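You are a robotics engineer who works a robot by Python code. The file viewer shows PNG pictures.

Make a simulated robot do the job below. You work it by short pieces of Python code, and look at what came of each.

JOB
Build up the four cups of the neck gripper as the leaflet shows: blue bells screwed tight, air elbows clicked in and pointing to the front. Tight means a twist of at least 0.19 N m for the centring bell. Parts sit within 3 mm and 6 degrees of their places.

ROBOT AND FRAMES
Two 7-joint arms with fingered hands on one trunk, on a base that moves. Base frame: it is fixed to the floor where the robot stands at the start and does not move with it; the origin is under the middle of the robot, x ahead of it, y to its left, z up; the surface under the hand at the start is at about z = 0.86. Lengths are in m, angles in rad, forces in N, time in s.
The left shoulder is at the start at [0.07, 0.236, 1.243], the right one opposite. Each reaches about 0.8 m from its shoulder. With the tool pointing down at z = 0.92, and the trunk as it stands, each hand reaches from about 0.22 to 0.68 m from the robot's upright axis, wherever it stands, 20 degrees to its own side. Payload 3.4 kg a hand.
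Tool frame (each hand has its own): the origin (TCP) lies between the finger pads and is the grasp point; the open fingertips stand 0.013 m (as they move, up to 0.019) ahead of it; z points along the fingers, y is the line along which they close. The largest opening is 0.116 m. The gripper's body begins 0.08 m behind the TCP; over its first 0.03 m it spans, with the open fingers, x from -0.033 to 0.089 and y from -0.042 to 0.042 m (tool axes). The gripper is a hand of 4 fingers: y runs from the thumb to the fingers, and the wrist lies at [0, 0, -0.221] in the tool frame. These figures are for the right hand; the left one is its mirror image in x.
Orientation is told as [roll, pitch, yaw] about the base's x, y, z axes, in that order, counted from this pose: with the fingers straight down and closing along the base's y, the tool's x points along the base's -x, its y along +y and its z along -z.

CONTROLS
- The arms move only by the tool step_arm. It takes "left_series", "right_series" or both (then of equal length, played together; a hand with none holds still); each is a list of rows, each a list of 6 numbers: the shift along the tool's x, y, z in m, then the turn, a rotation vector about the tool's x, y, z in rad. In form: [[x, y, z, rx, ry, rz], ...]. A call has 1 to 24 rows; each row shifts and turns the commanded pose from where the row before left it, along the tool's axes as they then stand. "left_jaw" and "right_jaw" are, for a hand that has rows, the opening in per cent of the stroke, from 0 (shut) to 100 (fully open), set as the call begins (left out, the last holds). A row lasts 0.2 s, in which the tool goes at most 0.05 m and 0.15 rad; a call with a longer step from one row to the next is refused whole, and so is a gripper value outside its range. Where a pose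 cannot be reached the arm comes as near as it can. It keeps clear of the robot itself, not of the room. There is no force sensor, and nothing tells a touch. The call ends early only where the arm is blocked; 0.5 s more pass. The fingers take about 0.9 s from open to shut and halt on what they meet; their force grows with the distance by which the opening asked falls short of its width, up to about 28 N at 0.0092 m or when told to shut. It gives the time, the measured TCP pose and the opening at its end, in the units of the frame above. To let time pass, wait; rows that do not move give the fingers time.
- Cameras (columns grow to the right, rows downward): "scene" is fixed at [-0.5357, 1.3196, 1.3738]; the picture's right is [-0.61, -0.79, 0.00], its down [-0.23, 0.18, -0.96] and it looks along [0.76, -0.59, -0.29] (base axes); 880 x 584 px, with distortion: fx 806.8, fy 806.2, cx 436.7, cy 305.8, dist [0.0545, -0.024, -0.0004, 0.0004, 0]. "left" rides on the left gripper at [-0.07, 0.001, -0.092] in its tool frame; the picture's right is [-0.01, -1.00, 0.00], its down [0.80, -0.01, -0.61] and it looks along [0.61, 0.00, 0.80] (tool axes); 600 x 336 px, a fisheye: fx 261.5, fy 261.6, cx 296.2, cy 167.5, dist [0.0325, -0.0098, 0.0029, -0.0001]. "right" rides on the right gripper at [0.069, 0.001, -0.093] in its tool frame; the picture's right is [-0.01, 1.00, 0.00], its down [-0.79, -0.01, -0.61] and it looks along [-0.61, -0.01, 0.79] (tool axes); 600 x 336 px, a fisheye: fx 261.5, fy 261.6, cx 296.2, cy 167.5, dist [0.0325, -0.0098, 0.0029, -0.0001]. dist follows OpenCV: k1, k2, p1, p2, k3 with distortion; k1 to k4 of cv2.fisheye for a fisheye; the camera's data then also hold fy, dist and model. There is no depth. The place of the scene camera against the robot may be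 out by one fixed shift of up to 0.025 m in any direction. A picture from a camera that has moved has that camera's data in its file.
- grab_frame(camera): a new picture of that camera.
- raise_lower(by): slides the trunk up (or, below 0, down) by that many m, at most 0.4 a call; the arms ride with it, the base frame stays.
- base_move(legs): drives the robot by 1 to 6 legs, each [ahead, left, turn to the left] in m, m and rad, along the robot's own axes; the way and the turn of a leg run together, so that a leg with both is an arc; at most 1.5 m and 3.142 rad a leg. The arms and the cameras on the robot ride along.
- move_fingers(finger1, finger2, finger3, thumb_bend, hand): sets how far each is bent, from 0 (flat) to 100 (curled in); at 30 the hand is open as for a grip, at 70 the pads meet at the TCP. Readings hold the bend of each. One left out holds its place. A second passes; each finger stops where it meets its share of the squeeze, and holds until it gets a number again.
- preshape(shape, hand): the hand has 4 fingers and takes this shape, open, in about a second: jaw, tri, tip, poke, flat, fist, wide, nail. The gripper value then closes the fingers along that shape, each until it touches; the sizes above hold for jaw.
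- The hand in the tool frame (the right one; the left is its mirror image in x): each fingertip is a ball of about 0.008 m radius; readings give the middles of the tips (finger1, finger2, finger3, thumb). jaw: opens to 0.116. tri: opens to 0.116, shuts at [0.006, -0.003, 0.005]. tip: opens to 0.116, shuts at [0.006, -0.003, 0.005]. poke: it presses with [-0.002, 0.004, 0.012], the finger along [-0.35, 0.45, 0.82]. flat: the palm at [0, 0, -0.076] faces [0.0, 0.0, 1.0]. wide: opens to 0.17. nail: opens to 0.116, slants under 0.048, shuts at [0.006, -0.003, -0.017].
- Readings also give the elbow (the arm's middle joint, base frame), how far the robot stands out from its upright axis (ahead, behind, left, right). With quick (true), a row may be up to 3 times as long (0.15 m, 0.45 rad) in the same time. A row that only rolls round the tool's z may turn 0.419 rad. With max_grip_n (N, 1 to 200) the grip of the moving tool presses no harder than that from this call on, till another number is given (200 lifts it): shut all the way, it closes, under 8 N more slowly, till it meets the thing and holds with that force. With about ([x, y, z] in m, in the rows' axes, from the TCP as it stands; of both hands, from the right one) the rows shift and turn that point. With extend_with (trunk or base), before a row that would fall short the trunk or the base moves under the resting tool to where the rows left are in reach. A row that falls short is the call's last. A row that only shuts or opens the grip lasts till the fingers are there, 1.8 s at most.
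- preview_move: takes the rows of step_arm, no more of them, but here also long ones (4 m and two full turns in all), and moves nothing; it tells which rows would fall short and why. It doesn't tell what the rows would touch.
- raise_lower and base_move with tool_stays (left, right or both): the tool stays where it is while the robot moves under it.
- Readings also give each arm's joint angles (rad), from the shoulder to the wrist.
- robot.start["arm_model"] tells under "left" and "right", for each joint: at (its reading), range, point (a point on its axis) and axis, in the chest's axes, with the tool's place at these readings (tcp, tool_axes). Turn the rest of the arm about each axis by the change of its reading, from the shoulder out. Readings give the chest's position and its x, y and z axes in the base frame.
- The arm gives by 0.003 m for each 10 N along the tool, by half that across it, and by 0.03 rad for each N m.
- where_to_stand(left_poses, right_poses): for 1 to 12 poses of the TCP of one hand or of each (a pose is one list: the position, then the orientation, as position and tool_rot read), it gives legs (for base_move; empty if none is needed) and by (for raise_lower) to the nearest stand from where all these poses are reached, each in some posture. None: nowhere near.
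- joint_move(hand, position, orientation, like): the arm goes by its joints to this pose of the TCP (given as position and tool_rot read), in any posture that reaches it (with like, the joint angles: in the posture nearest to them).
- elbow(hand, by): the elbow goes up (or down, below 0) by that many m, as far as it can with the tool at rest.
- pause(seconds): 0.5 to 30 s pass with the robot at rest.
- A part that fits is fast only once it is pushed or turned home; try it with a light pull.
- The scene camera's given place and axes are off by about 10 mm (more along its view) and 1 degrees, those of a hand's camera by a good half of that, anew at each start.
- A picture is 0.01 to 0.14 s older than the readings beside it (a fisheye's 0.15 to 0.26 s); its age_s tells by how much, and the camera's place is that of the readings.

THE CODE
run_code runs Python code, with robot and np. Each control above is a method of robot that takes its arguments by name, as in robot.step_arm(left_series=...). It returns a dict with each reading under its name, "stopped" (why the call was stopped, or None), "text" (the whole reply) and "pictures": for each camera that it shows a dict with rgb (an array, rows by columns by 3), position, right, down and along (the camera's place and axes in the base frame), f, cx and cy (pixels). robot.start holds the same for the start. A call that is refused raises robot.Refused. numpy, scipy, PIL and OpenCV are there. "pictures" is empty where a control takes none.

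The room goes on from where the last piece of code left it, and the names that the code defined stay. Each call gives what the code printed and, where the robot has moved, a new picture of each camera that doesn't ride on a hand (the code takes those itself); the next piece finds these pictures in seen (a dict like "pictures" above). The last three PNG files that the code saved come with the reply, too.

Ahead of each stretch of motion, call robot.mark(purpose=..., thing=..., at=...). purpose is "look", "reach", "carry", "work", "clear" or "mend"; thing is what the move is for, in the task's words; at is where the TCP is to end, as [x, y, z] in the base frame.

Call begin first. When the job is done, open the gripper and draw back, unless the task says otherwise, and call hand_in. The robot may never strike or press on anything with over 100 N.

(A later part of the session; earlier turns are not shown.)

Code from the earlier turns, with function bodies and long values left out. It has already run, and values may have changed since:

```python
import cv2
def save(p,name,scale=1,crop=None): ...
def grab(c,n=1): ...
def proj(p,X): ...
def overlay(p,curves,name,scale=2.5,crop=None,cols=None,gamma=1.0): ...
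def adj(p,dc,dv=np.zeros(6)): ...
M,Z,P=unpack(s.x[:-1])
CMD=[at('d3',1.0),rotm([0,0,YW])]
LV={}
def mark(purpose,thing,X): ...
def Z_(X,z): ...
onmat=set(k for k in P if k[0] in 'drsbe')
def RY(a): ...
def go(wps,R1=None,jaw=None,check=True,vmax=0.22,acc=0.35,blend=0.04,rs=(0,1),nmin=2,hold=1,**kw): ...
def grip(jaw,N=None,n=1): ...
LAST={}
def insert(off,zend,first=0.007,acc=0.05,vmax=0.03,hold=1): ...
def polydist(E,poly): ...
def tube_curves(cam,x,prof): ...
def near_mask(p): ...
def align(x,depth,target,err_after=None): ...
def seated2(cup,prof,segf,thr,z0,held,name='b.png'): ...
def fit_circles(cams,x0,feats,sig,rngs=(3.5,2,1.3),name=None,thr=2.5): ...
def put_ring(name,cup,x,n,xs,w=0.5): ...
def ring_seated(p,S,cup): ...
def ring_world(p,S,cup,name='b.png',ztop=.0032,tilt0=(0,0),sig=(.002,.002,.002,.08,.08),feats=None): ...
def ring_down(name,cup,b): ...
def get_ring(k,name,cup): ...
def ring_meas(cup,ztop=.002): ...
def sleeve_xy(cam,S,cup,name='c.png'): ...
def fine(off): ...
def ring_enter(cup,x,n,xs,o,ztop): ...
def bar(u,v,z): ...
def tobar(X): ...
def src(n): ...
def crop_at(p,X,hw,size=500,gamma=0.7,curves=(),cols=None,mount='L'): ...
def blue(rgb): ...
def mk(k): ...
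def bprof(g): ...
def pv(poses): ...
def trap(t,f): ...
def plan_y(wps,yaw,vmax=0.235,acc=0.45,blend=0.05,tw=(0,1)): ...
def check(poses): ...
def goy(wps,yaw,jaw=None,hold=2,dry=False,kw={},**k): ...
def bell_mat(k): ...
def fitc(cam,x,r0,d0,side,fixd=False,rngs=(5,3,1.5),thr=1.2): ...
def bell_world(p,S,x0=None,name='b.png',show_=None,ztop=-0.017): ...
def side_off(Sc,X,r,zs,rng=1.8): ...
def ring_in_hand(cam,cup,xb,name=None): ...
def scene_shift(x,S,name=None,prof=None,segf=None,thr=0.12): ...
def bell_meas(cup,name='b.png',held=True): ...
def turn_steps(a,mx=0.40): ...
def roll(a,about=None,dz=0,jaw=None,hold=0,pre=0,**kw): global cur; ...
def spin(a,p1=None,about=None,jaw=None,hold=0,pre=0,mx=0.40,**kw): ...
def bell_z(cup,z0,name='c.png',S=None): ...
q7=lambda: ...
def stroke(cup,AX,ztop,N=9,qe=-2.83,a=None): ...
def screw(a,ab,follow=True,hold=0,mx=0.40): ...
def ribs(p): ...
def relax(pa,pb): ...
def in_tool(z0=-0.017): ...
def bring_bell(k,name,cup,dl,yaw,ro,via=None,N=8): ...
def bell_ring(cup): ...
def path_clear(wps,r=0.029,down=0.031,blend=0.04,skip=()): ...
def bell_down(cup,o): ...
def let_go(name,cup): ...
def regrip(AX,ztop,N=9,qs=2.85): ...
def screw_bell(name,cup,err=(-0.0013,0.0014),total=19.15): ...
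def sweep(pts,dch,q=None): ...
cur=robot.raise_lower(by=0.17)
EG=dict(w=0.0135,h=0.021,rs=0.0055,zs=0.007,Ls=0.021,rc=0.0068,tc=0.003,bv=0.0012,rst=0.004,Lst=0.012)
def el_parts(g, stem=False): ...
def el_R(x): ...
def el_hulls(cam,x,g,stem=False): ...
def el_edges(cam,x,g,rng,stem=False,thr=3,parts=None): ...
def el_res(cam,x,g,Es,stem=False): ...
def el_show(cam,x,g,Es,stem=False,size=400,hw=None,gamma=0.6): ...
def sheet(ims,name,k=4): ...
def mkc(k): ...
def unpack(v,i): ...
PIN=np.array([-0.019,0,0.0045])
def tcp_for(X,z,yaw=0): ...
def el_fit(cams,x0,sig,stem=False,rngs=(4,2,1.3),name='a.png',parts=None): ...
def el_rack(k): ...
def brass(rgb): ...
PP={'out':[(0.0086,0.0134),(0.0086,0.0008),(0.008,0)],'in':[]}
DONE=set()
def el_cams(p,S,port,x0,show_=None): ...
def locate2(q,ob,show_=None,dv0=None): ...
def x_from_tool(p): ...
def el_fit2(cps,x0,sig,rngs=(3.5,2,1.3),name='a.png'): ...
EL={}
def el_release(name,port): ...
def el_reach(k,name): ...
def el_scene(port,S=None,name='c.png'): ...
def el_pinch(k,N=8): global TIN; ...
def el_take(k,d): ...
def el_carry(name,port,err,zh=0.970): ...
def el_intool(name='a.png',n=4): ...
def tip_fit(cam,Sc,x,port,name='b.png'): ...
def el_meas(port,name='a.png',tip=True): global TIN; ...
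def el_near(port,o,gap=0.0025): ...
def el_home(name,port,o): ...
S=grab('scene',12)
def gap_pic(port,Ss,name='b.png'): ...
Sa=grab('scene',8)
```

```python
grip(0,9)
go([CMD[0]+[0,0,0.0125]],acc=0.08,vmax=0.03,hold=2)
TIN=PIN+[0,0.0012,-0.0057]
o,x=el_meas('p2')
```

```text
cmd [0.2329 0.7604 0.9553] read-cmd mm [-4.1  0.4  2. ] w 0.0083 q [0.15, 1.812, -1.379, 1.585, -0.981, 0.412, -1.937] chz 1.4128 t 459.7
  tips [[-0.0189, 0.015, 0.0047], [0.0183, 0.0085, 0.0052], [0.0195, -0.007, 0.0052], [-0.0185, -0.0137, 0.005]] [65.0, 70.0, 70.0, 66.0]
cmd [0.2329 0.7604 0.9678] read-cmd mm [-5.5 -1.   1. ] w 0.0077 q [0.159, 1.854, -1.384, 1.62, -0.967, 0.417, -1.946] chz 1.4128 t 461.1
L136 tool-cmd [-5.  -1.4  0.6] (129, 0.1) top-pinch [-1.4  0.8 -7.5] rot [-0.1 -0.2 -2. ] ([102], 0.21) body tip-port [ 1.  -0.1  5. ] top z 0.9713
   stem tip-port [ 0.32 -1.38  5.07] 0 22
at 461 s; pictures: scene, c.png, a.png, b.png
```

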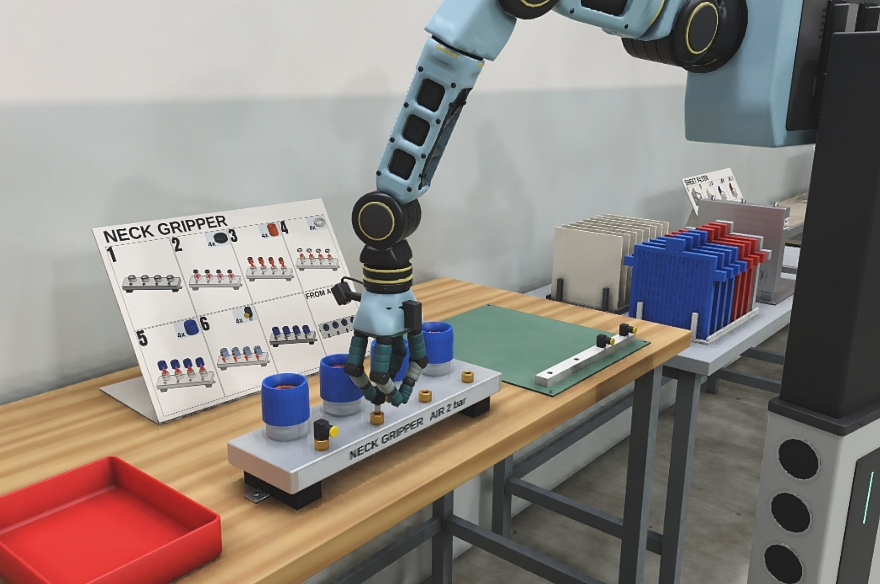

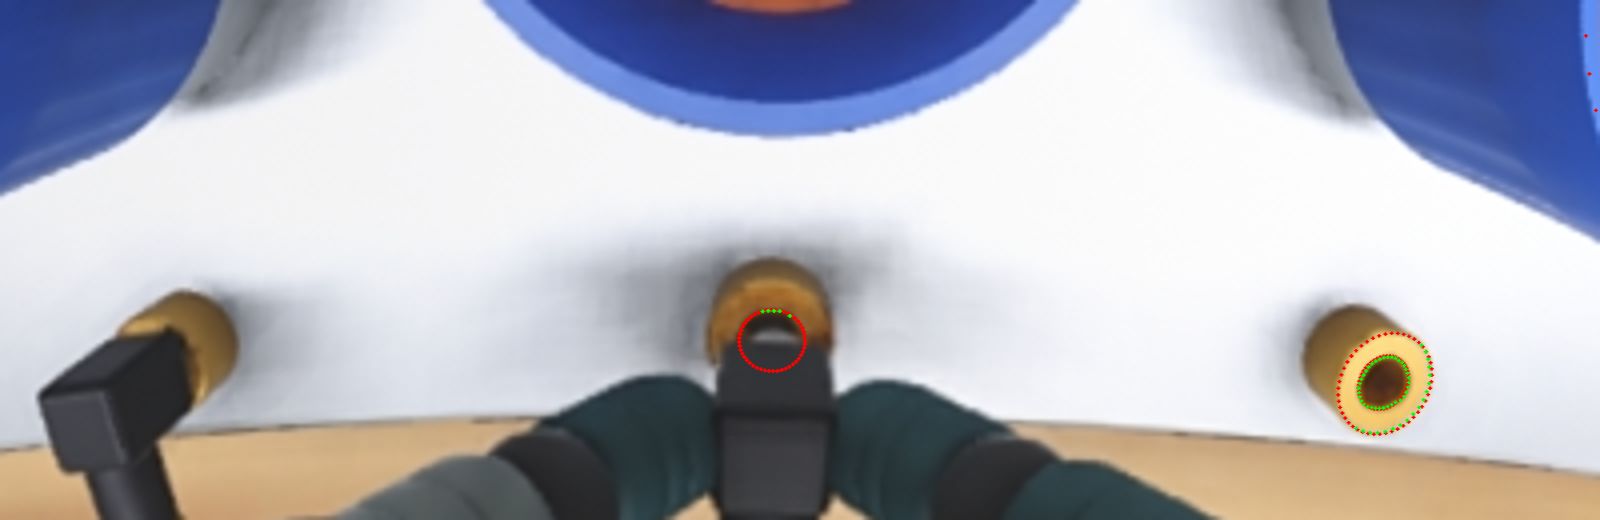

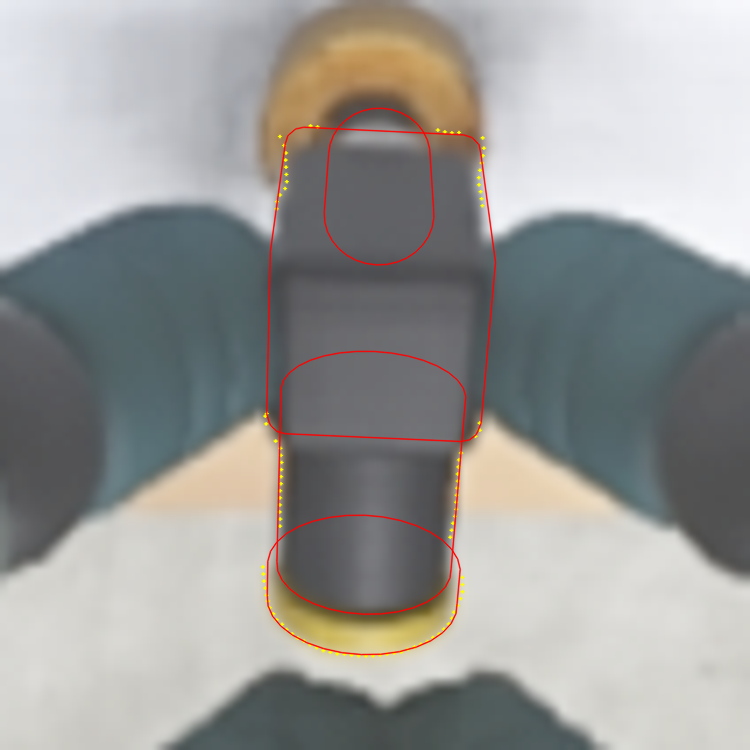

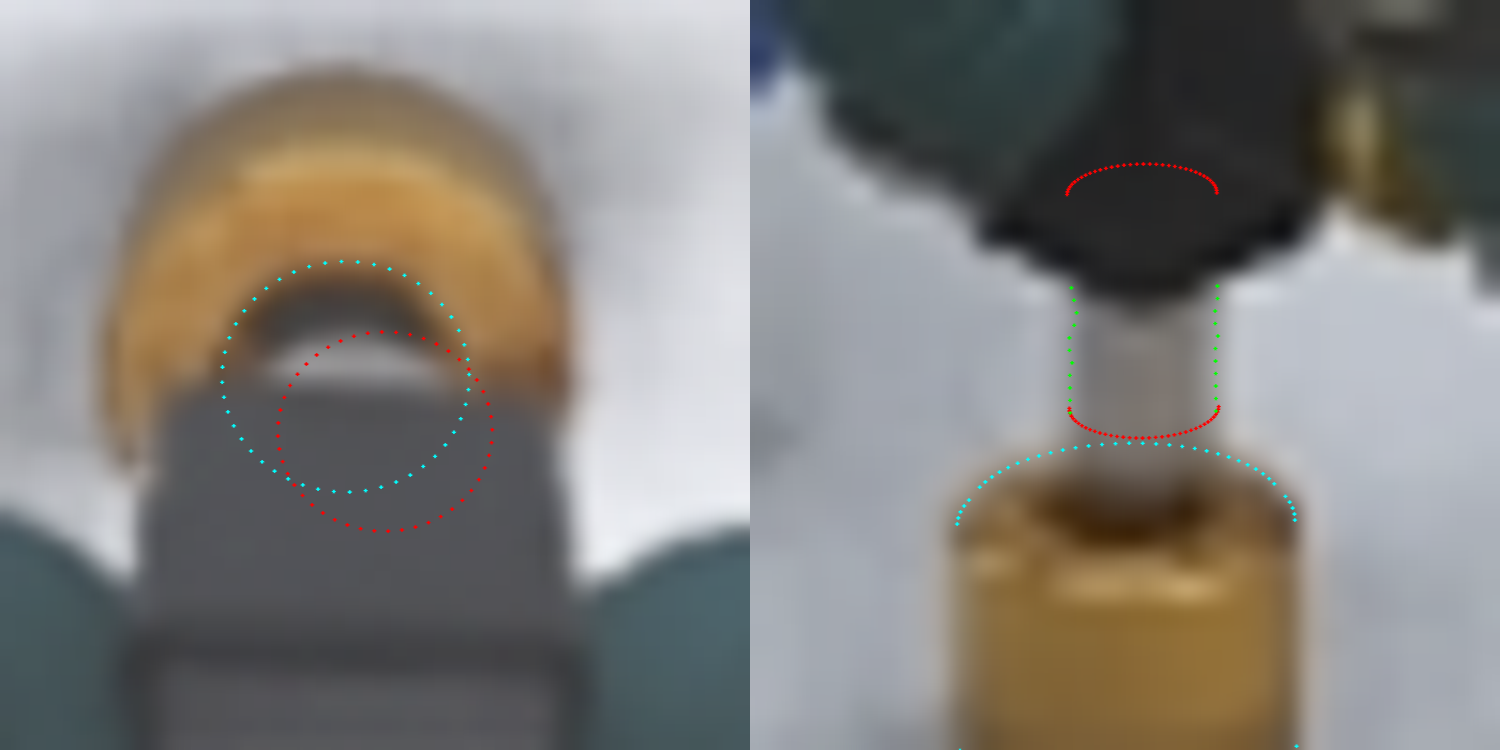

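```python
insert(np.array([-0.0004,-0.0003]),0.9595,first=0.001,vmax=0.014,hold=0)
TIN=PIN+[0,0.001,-0.0053]
o,x=el_meas('p2',tip=False); Sa=LAST['S']; assert LAST['err'][2]<0.0025
mark('work','air elbow 2',Z_(CMD[0],0.9533))
go([Z_(CMD[0],0.9533-0.0068)],acc=0.05,vmax=0.018,hold=1,jaw=0,max_grip_n=22); print(cur['left_fingertips'])
o,x=el_meas('p2',tip=False); gap_pic('p2',[Sa,grab('scene',12)])
```

```text
cmd [0.2333 0.7607 0.9595] read-cmd mm [-3.7 -0.3  0.5] w 0.0077 q [0.154, 1.822, -1.382, 1.59, -0.972, 0.414, -1.944] chz 1.4128 t 462.5
L137 tool-cmd [-4.4 -0.4  1.5] (107, 0.18) top-pinch [ 0.9  0.8 -4.5] rot [ 0.  -0.  -1.9] ([103], 0.15) body tip-port [-0.2  0.7 -5.4] top z 0.9609
cmd [0.2333 0.7607 0.9465] read-cmd mm [-3.1 -0.2  7.2] w 0.0083 q [0.15, 1.794, -1.382, 1.566, -0.976, 0.401, -1.944] chz 1.4127 t 464.0
[[-0.0197, 0.0118, 0.0033], [0.0196, 0.0054, 0.0042], [0.0197, -0.0058, 0.0042], [-0.0171, -0.0107, 0.0033]]
L138 tool-cmd [-3.7 -0.8  6.5] (107, 0.19) top-pinch [ 1.1  0.7 -5.9] rot [ 0.   0.  -2.1] ([76], 0.18) body tip-port [  0.1   0.2 -11.8] top z 0.9545
at 464 s; pictures: scene, c.png, a.png, b.png
```

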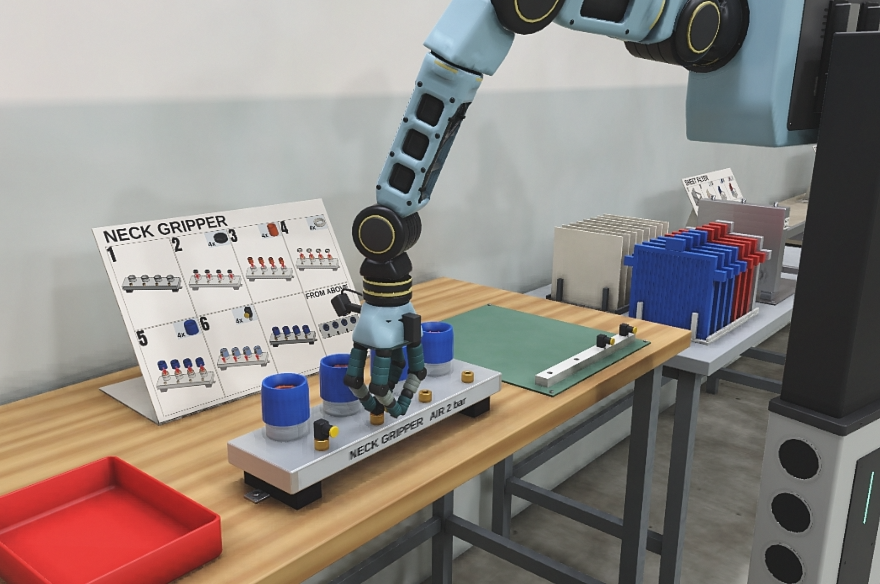

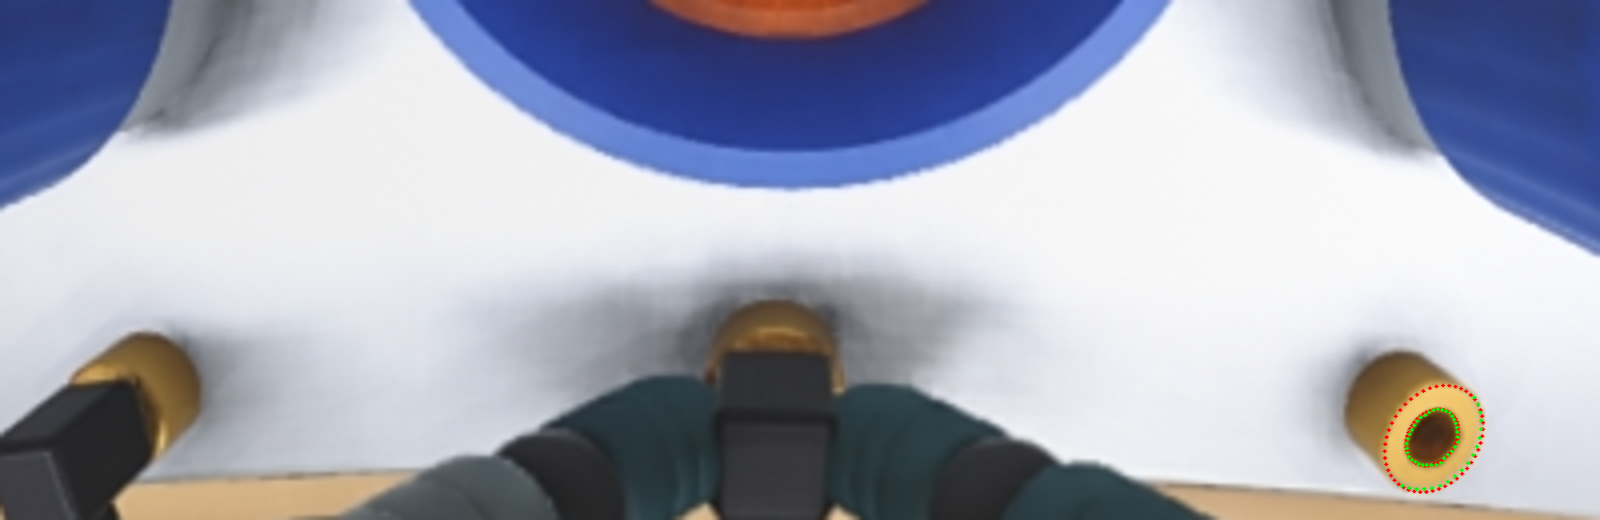

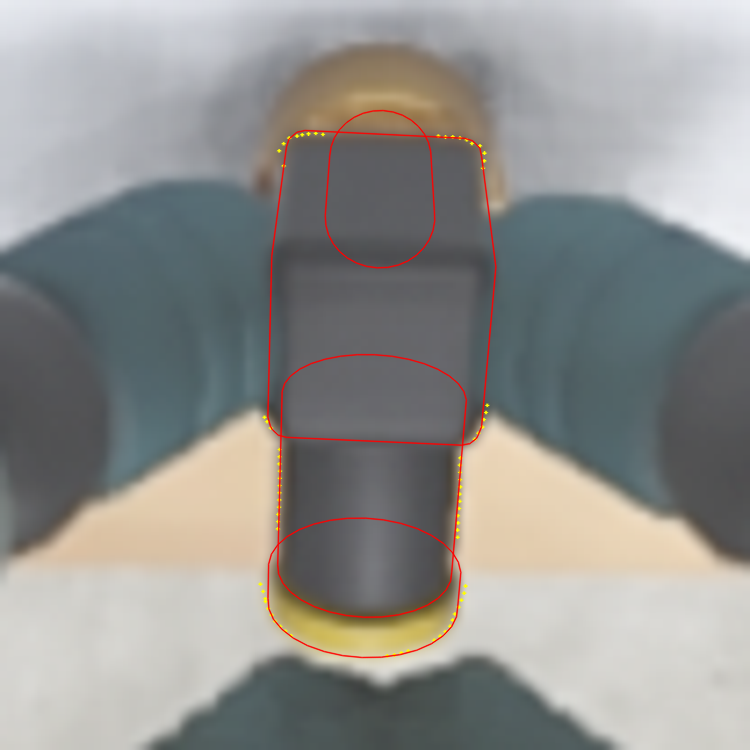

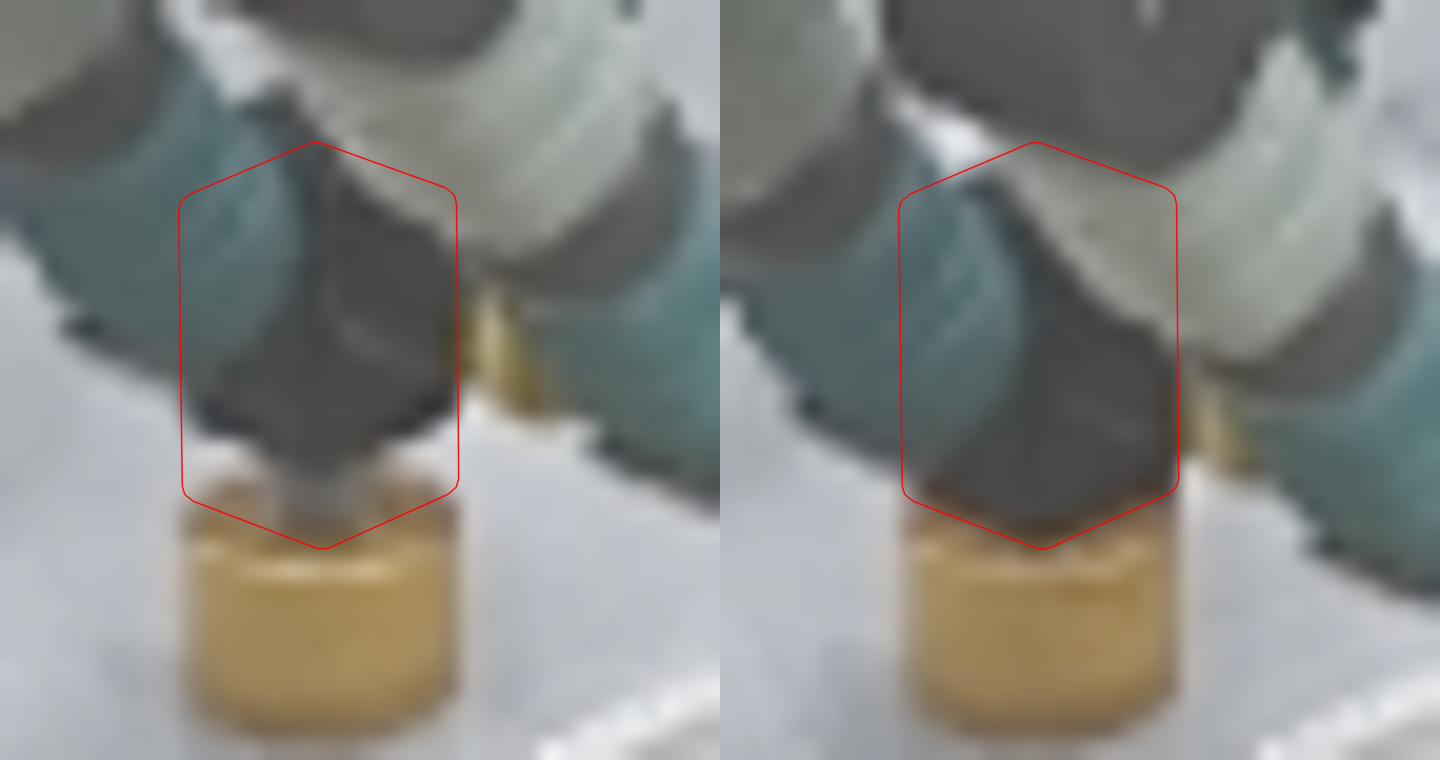

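```python
Sa=grab('scene',8)
go([Z_(CMD[0],0.958)],acc=0.06,vmax=0.022,hold=1); print(cur['left_fingertips'])
o,x=el_meas('p2',tip=False); gap_pic('p2',[Sa,grab('scene',12)])
```

```text
cmd [0.2333 0.7607 0.958 ] read-cmd mm [-3.4 -0.1 -3.2] w 0.0085 q [0.145, 1.81, -1.377, 1.585, -0.983, 0.412, -1.934] chz 1.4119 t 465.3
[[-0.0197, 0.0118, 0.0033], [0.0196, 0.0054, 0.0042], [0.0197, -0.0058, 0.0042], [-0.0171, -0.0107, 0.0033]]
L139 tool-cmd [-3.8 -0.1 -2.8] (107, 0.19) top-pinch [-0.4  0.4 -6.8] rot [ 3.2 -0.  -1.2] ([80], 0.21) body tip-port [ 1.3  2.7 -8.9] top z 0.9573
at 465 s; pictures: scene, c.png, a.png, b.png
```

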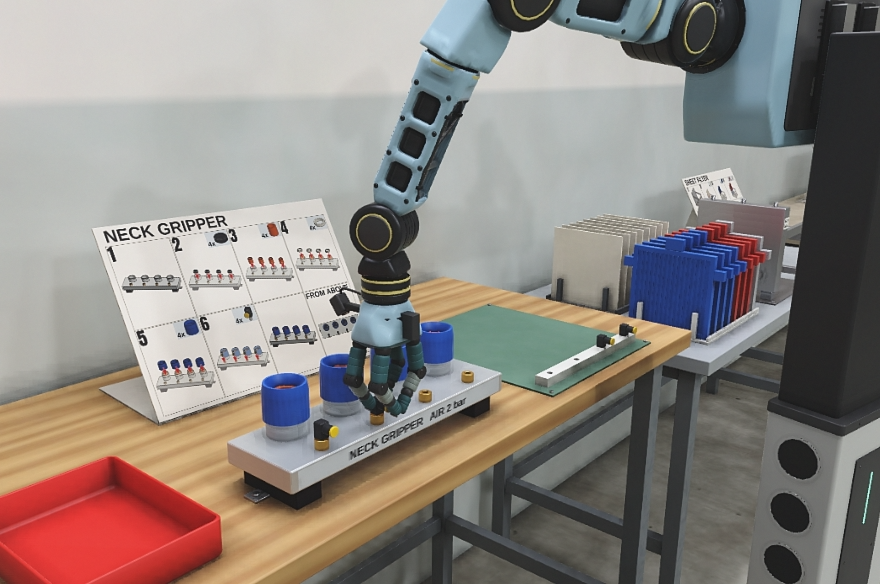

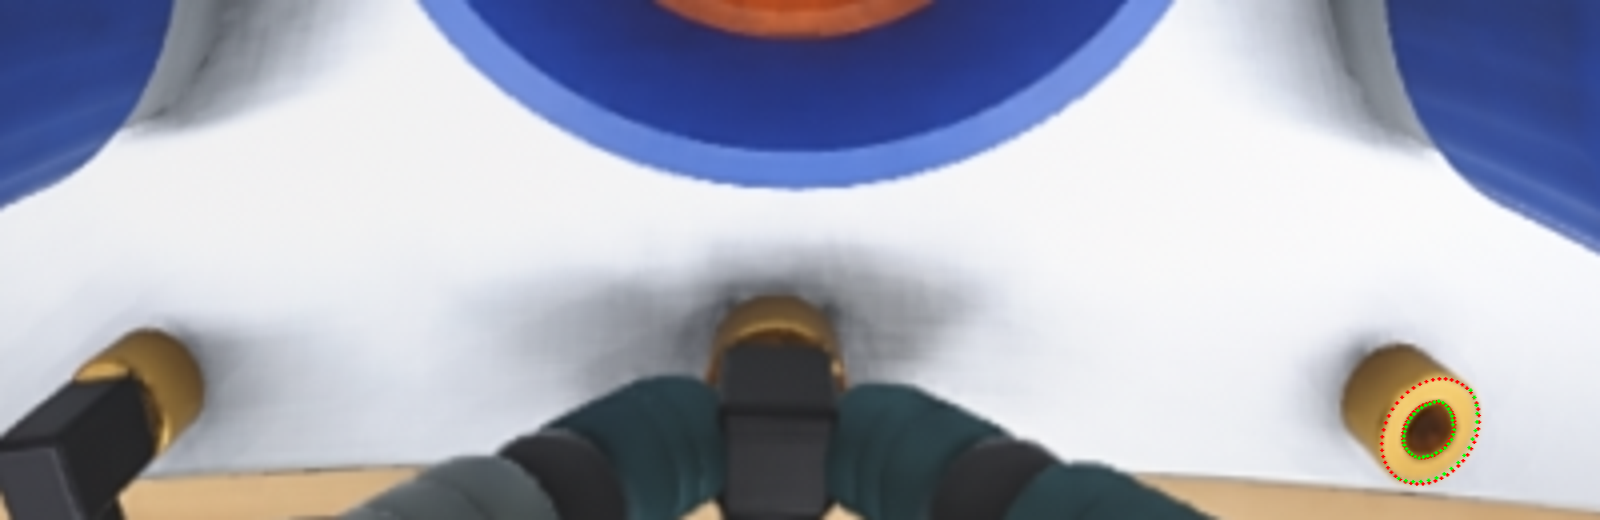

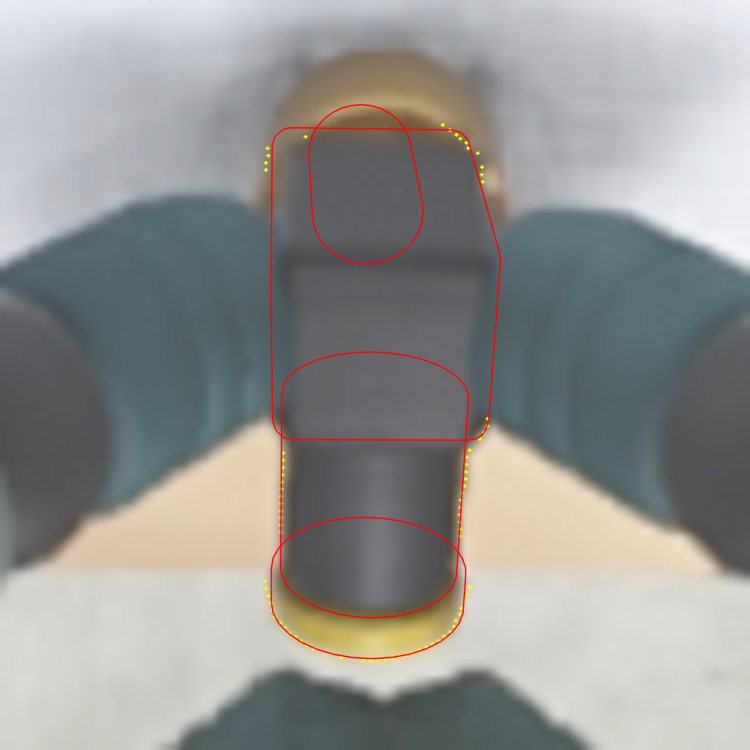

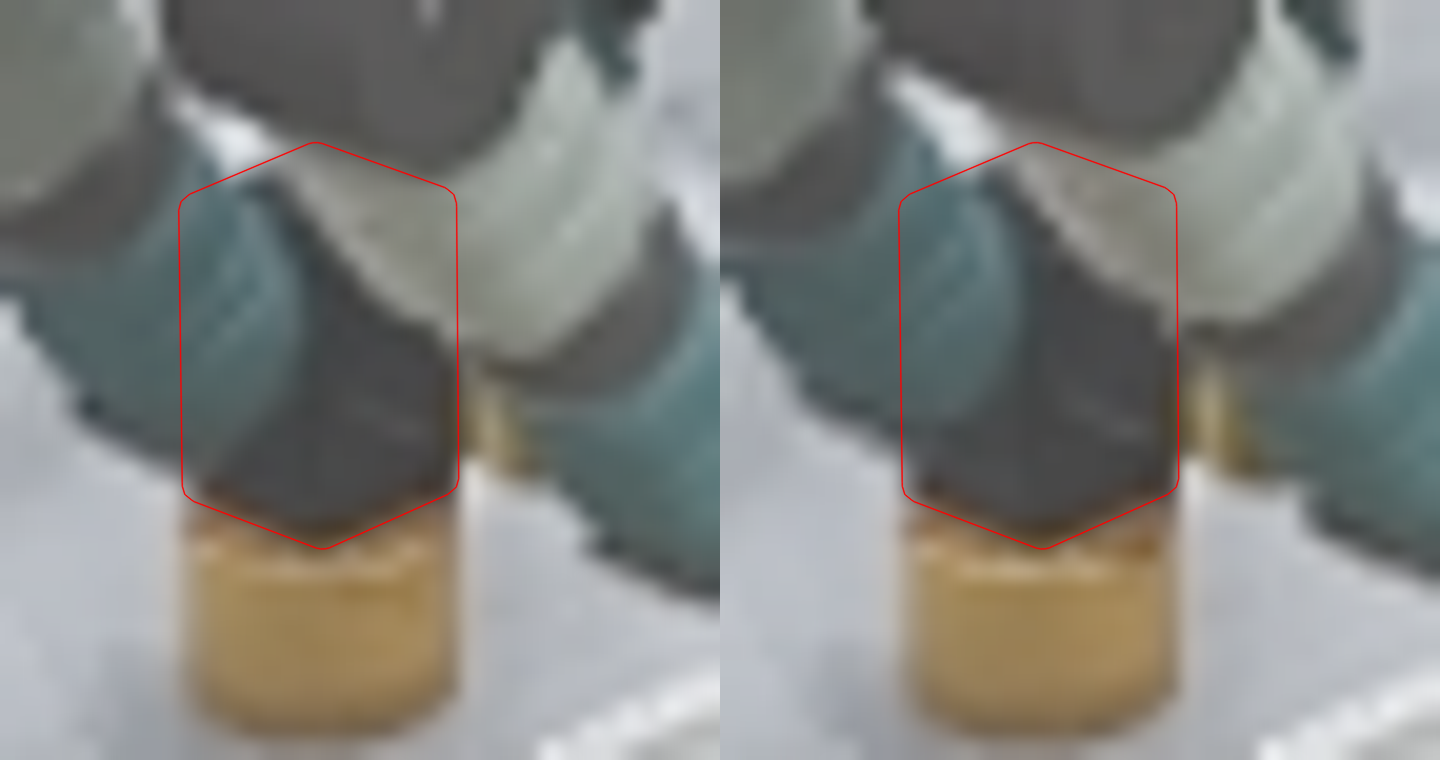

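```python
def el_release(name,port):
    mark('clear',name,CMD[0]+[0,0,0.03]); grip(25); DONE.add(port)
el_release('air elbow 2','p2')
d,x,i=el_reach('e3','air elbow 3')
EL['p2']=el_scene('p2',name='b.png')
tgt=CMD[0]+[d[0]*0.7,d[1]*0.8,0]; tgt[2]=0.8978
go([Z_(tgt,CMD[0][2]-0.012),tgt],acc=0.15,blend=0.01,hold=1,jaw=24); x,o=el_intool('c.png')
```

```text
cmd [0.2333 0.7607 0.958 ] read-cmd mm [-3.8 -0.9  1.7] w 0.0296 q [0.15, 1.819, -1.379, 1.592, -0.977, 0.41, -1.939] chz 1.4128 t 466.4
  tips [[-0.0197, 0.0227, 0.0043], [0.0189, 0.0216, 0.0042], [0.0192, -0.0216, 0.0037], [-0.0184, -0.0223, 0.0036]] [60.0, 61.0, 61.0, 60.0]
  rows 18
cmd [0.3289 0.2128 0.927 ] read-cmd mm [-1.7 -0.1  0.8] w 0.03 q [0.374, 0.51, -1.3, 1.948, -2.646, 1.555, -0.061] chz 1.4127 t 470.9
L140 e3 seen-model [ 2.3 -0.5  0.2] seen-pinch [  2.7   0.8 -20.8] yaw -0.1 ([148], 0.2)
   scene p2 top-port [-0.1 -0.1 23. ] rot [ 0.   0.2 -3.2] ([79], 0.1)
cmd [0.3308 0.2134 0.8978] read-cmd mm [-2.7 -1.6  1.9] w 0.0265 q [0.361, 0.49, -1.321, 1.85, -2.669, 1.473, -0.08] chz 1.4127 t 472.3
L141 top-pinch in tool [-0.5 -0.5 -5.8] rot deg [ 0.5 -0.1  0.1] ([171], 0.27)
at 472 s; pictures: scene, a.png, b.png, c.png
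```

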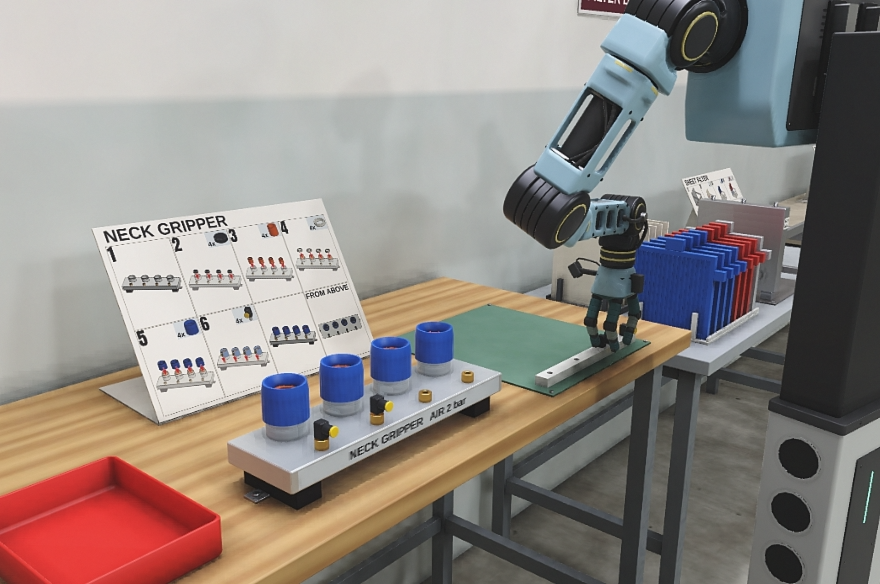

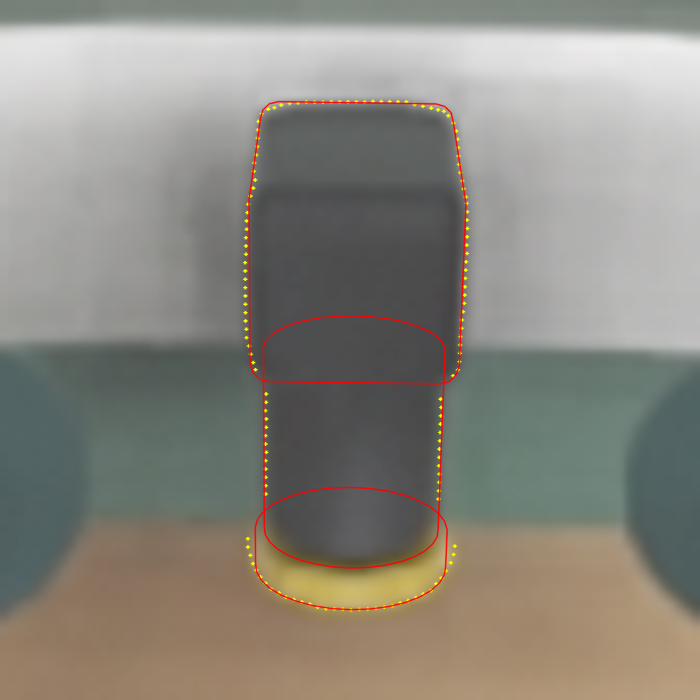

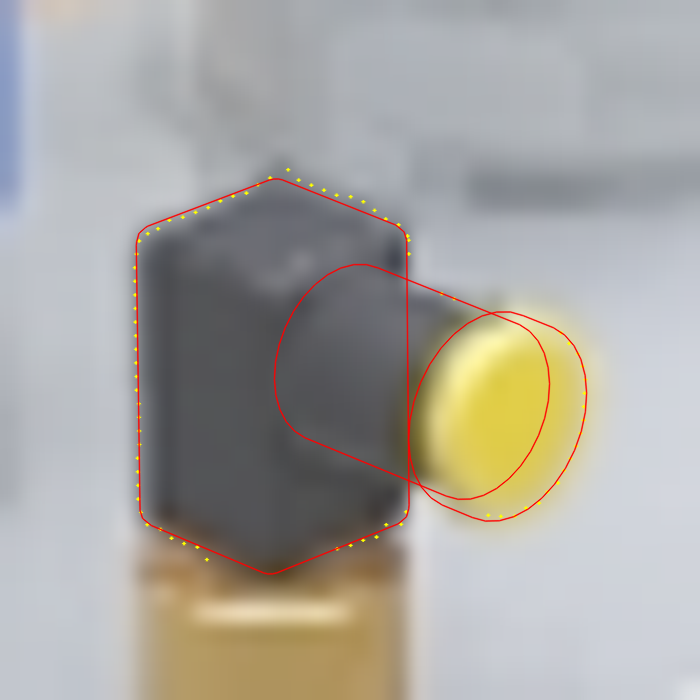

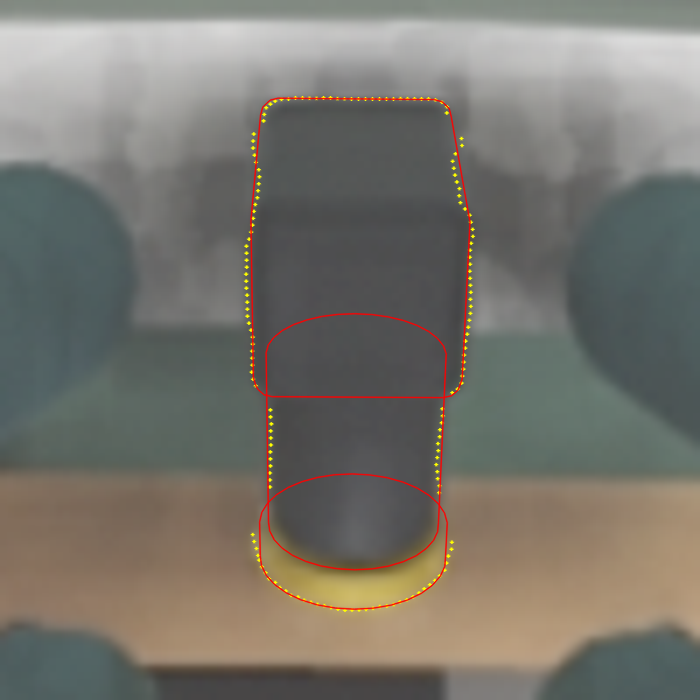

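```python
S=grab('scene',40); Sc=adj(S,M['S']); ims=[]
for port in ['p1','p2','p3']:
    xp,v,ns,im=scene_shift(np.r_[P[port],0,0],S,None,PP,brass,0.2); print(port,'port shift',(v*1e3).round(2),ns)
    if port!='p3': el_scene(port,S,None)
    d=P[port][:2]-Sc['position'][:2]; d/=np.linalg.norm(d); e=np.array([d[1],-d[0],0]); up=np.array([0,0,1.]); 
    a,b_=np.meshgrid(np.linspace(-0.015,0.025,520),np.linspace(0.032,-0.022,702)); X=P[port]+a[...,None]*e+b_[...,None]*up; px=proj(Sc,X.reshape(-1,3)).reshape(702,520,2).astype(np.float32)
    im=cv2.remap((255*(S['rgb']/255.)**0.7).astype(np.uint8),px[...,0],px[...,1],cv2.INTER_CUBIC)
    for z in (0.025,0.0,-0.004,-0.017): y=int((0.032-z)*13000); im[y,::4]=(255,0,0)
    ims.append(im)
sheet(ims,'a.png',3)
```

```text
p1 port shift [-0.18  0.26] 31
   scene p1 top-port [ 0.1  0.1 21.7] rot [ 0.3  0.5 -0.7] ([81], 0.09)
p2 port shift [-0.07  0.23] 32
   scene p2 top-port [-0.1 -0.1 23. ] rot [ 0.   0.2 -3.1] ([79], 0.09)
p3 port shift [ 0.16 -0.12] 35
at 472 s; pictures: a.png
```

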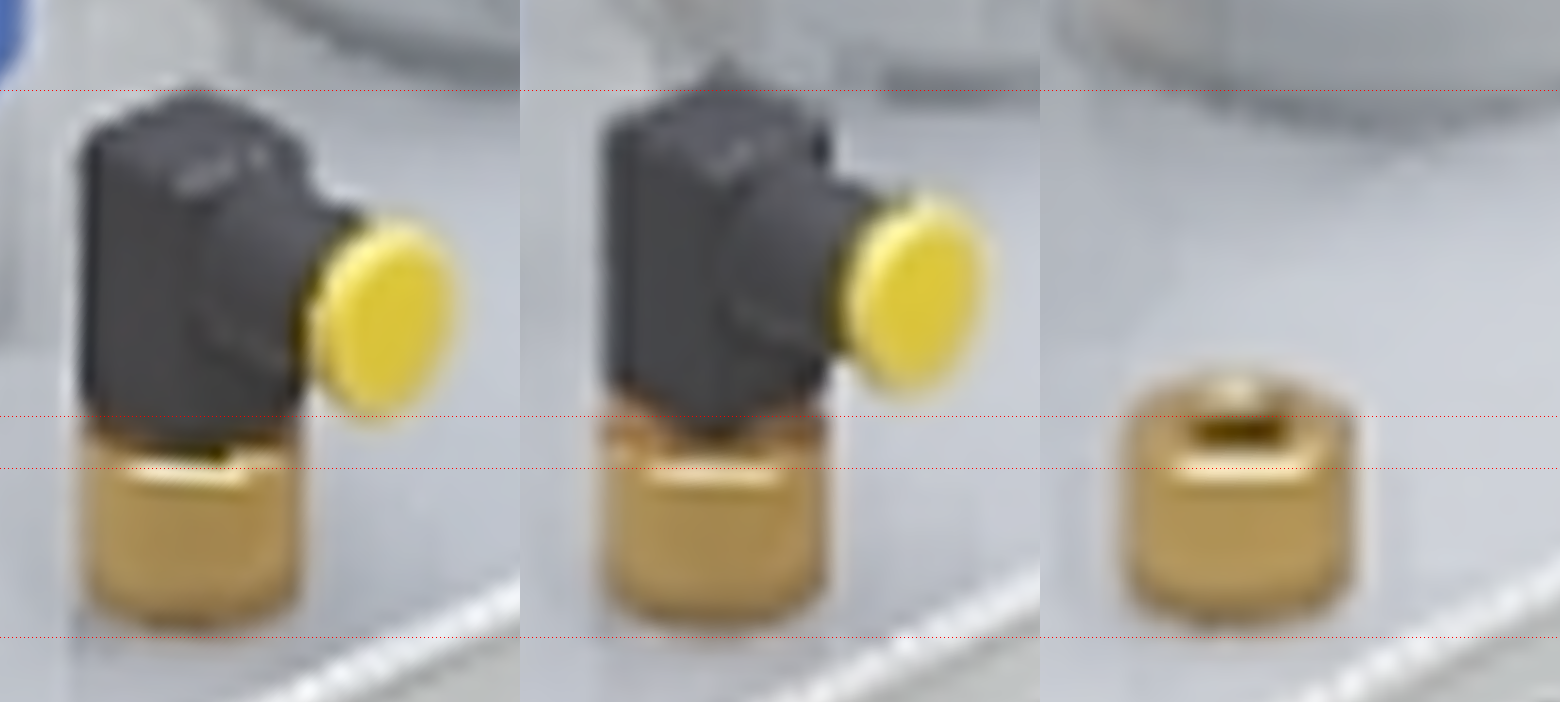

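```python
def rect(S,port,zs=(0.025,0.0,-0.002,-0.004)):
    Sc=adj(S,M['S']); d=P[port][:2]-Sc['position'][:2]; d/=np.linalg.norm(d); e=np.array([d[1],-d[0],0])
    a,b_=np.meshgrid(np.linspace(-0.013,0.017,510),np.linspace(0.028,-0.012,680)); X=P[port]+a[...,None]*e+b_[...,None]*np.array([0,0,1.]); px=proj(Sc,X.reshape(-1,3)).reshape(680,510,2).astype(np.float32)
    im=cv2.remap((255*(S['rgb']/255.)**0.7).astype(np.uint8),px[...,0],px[...,1],cv2.INTER_CUBIC)
    for z in zs: y=int((0.028-z)*17000); im[y,::4]=(255,0,0)
    return im
sheet([rect(Sa,'p2'),rect(LAST['S'],'p2'),rect(S,'p2')],'a.png',3)
ims=[]
for k,port in [('L119','p1'),('L121','p1'),('L122','p1'),('L132','p2'),('L135','p2'),('L138','p2'),('L139','p2'),('L134','p2')]:
    p=LV[k]; f=p['rgb'].astype(float); br=(f[...,0]-f[...,2])[60:110,280:305].mean(1); y0=60+np.argmax(br>12)
    ims.append(overlay(p,[],None,8,(268,int(y0)-4,318,int(y0)+46),gamma=0.6))
sheet(ims,'b.png',4)
```

```text
at 472 s; pictures: a.png, b.png
```

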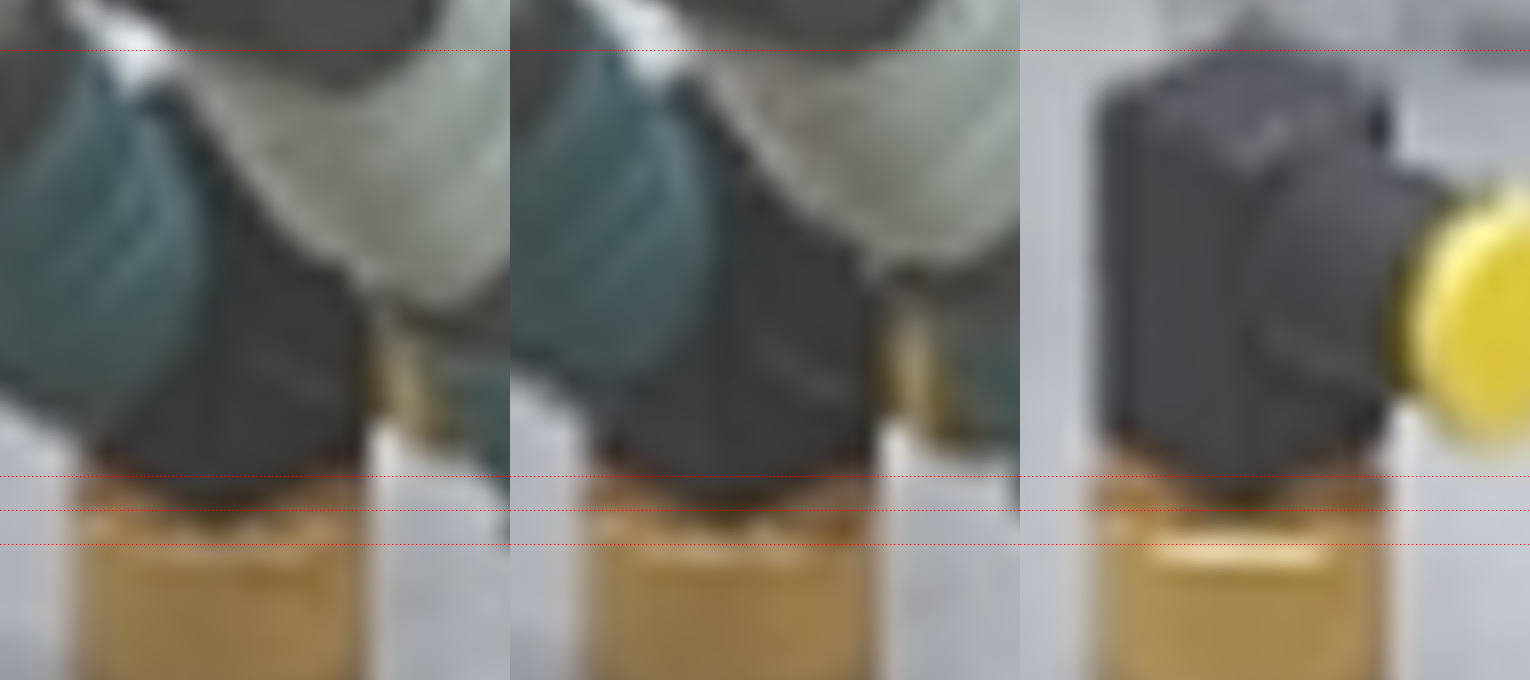

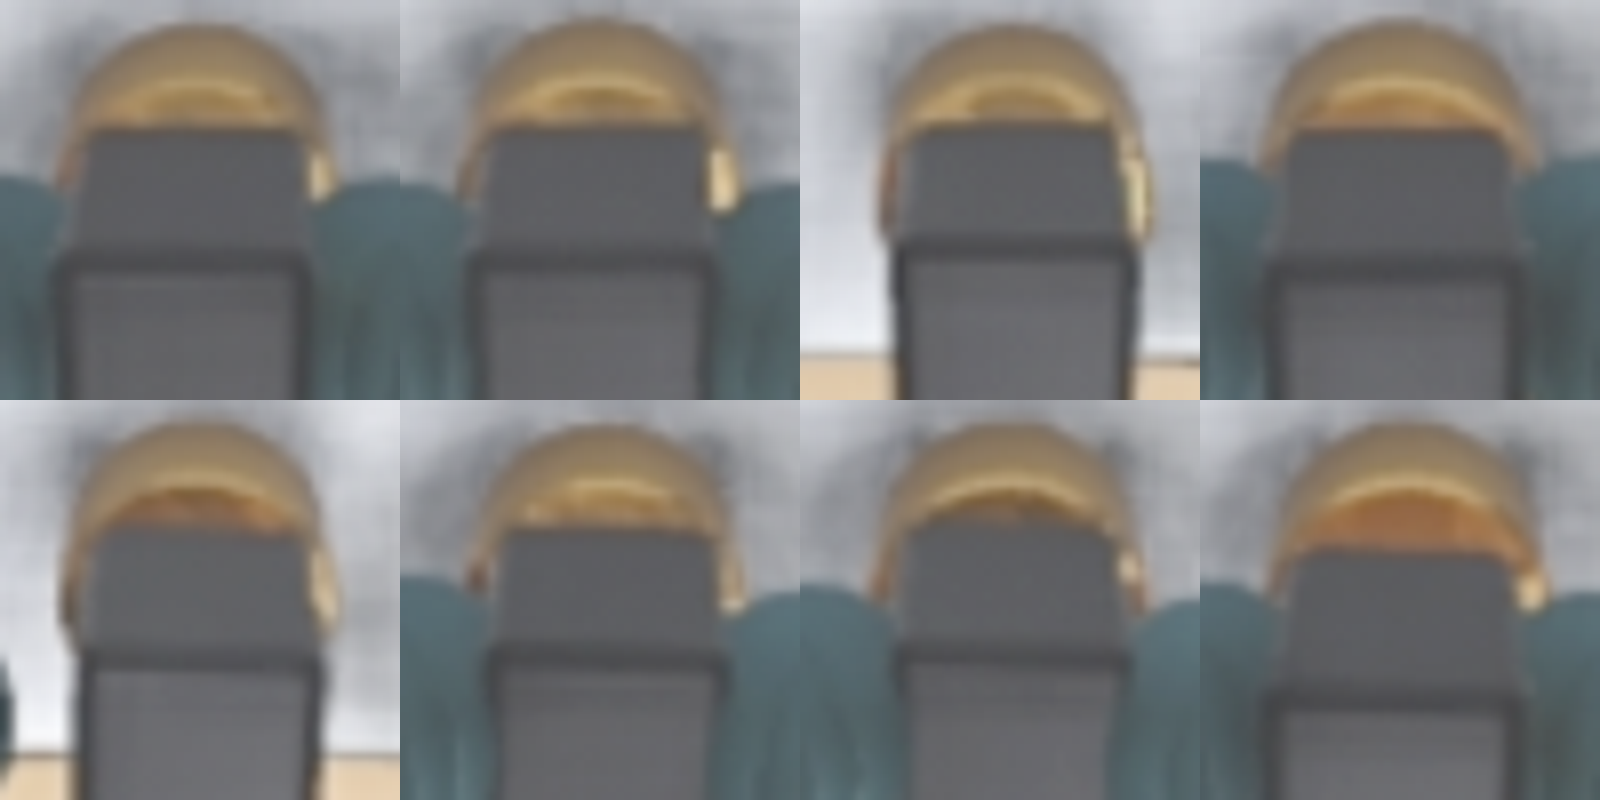

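```python
grip(0,8); onmat.discard('e3'); x,o=el_intool(); TIN=PIN+o*[1,0.8,1]
o,x=el_carry('air elbow 3','p3',(-0.004,-0.0006),zh=0.9715)
```

```text
cmd [0.3308 0.2134 0.8978] read-cmd mm [-2.8 -1.3  1.7] w 0.0063 q [0.361, 0.49, -1.321, 1.85, -2.669, 1.473, -0.08] chz 1.4127 t 473.8
  tips [[-0.0185, 0.0158, 0.0058], [0.019, 0.0064, 0.0051], [0.0185, -0.0065, 0.0039], [-0.0189, -0.0117, 0.0039]] [65.0, 71.0, 71.0, 67.0]
L142 top-pinch in tool [-0.6  2.2 -7.9] rot deg [-5.7 -0.1  0.5] ([101], 0.31)
  rows 19
cmd [0.2519 0.6668 0.9715] read-cmd mm [-4.8 -0.7  0.9] w 0.0067 q [0.058, 1.911, -1.237, 1.965, -1.642, 0.374, -1.159] chz 1.4113 t 478.5
[[-0.0191, 0.014, 0.0041], [0.0188, 0.0064, 0.0035], [0.0192, -0.0064, 0.0045], [-0.0197, -0.0103, 0.0036]]
L143 tool-cmd [-4.8 -0.5  1.4] (127, 0.16) top-pinch [-1.1  1.7 -8.8] rot [-1.1  0.   0.1] ([92], 0.21) body tip-port [-0.2 -0.3 10.8] top z 0.9771
   stem tip-port [-0.75 -1.19 10.31] 13 35
at 479 s; pictures: scene, a.png, c.png, b.png
```

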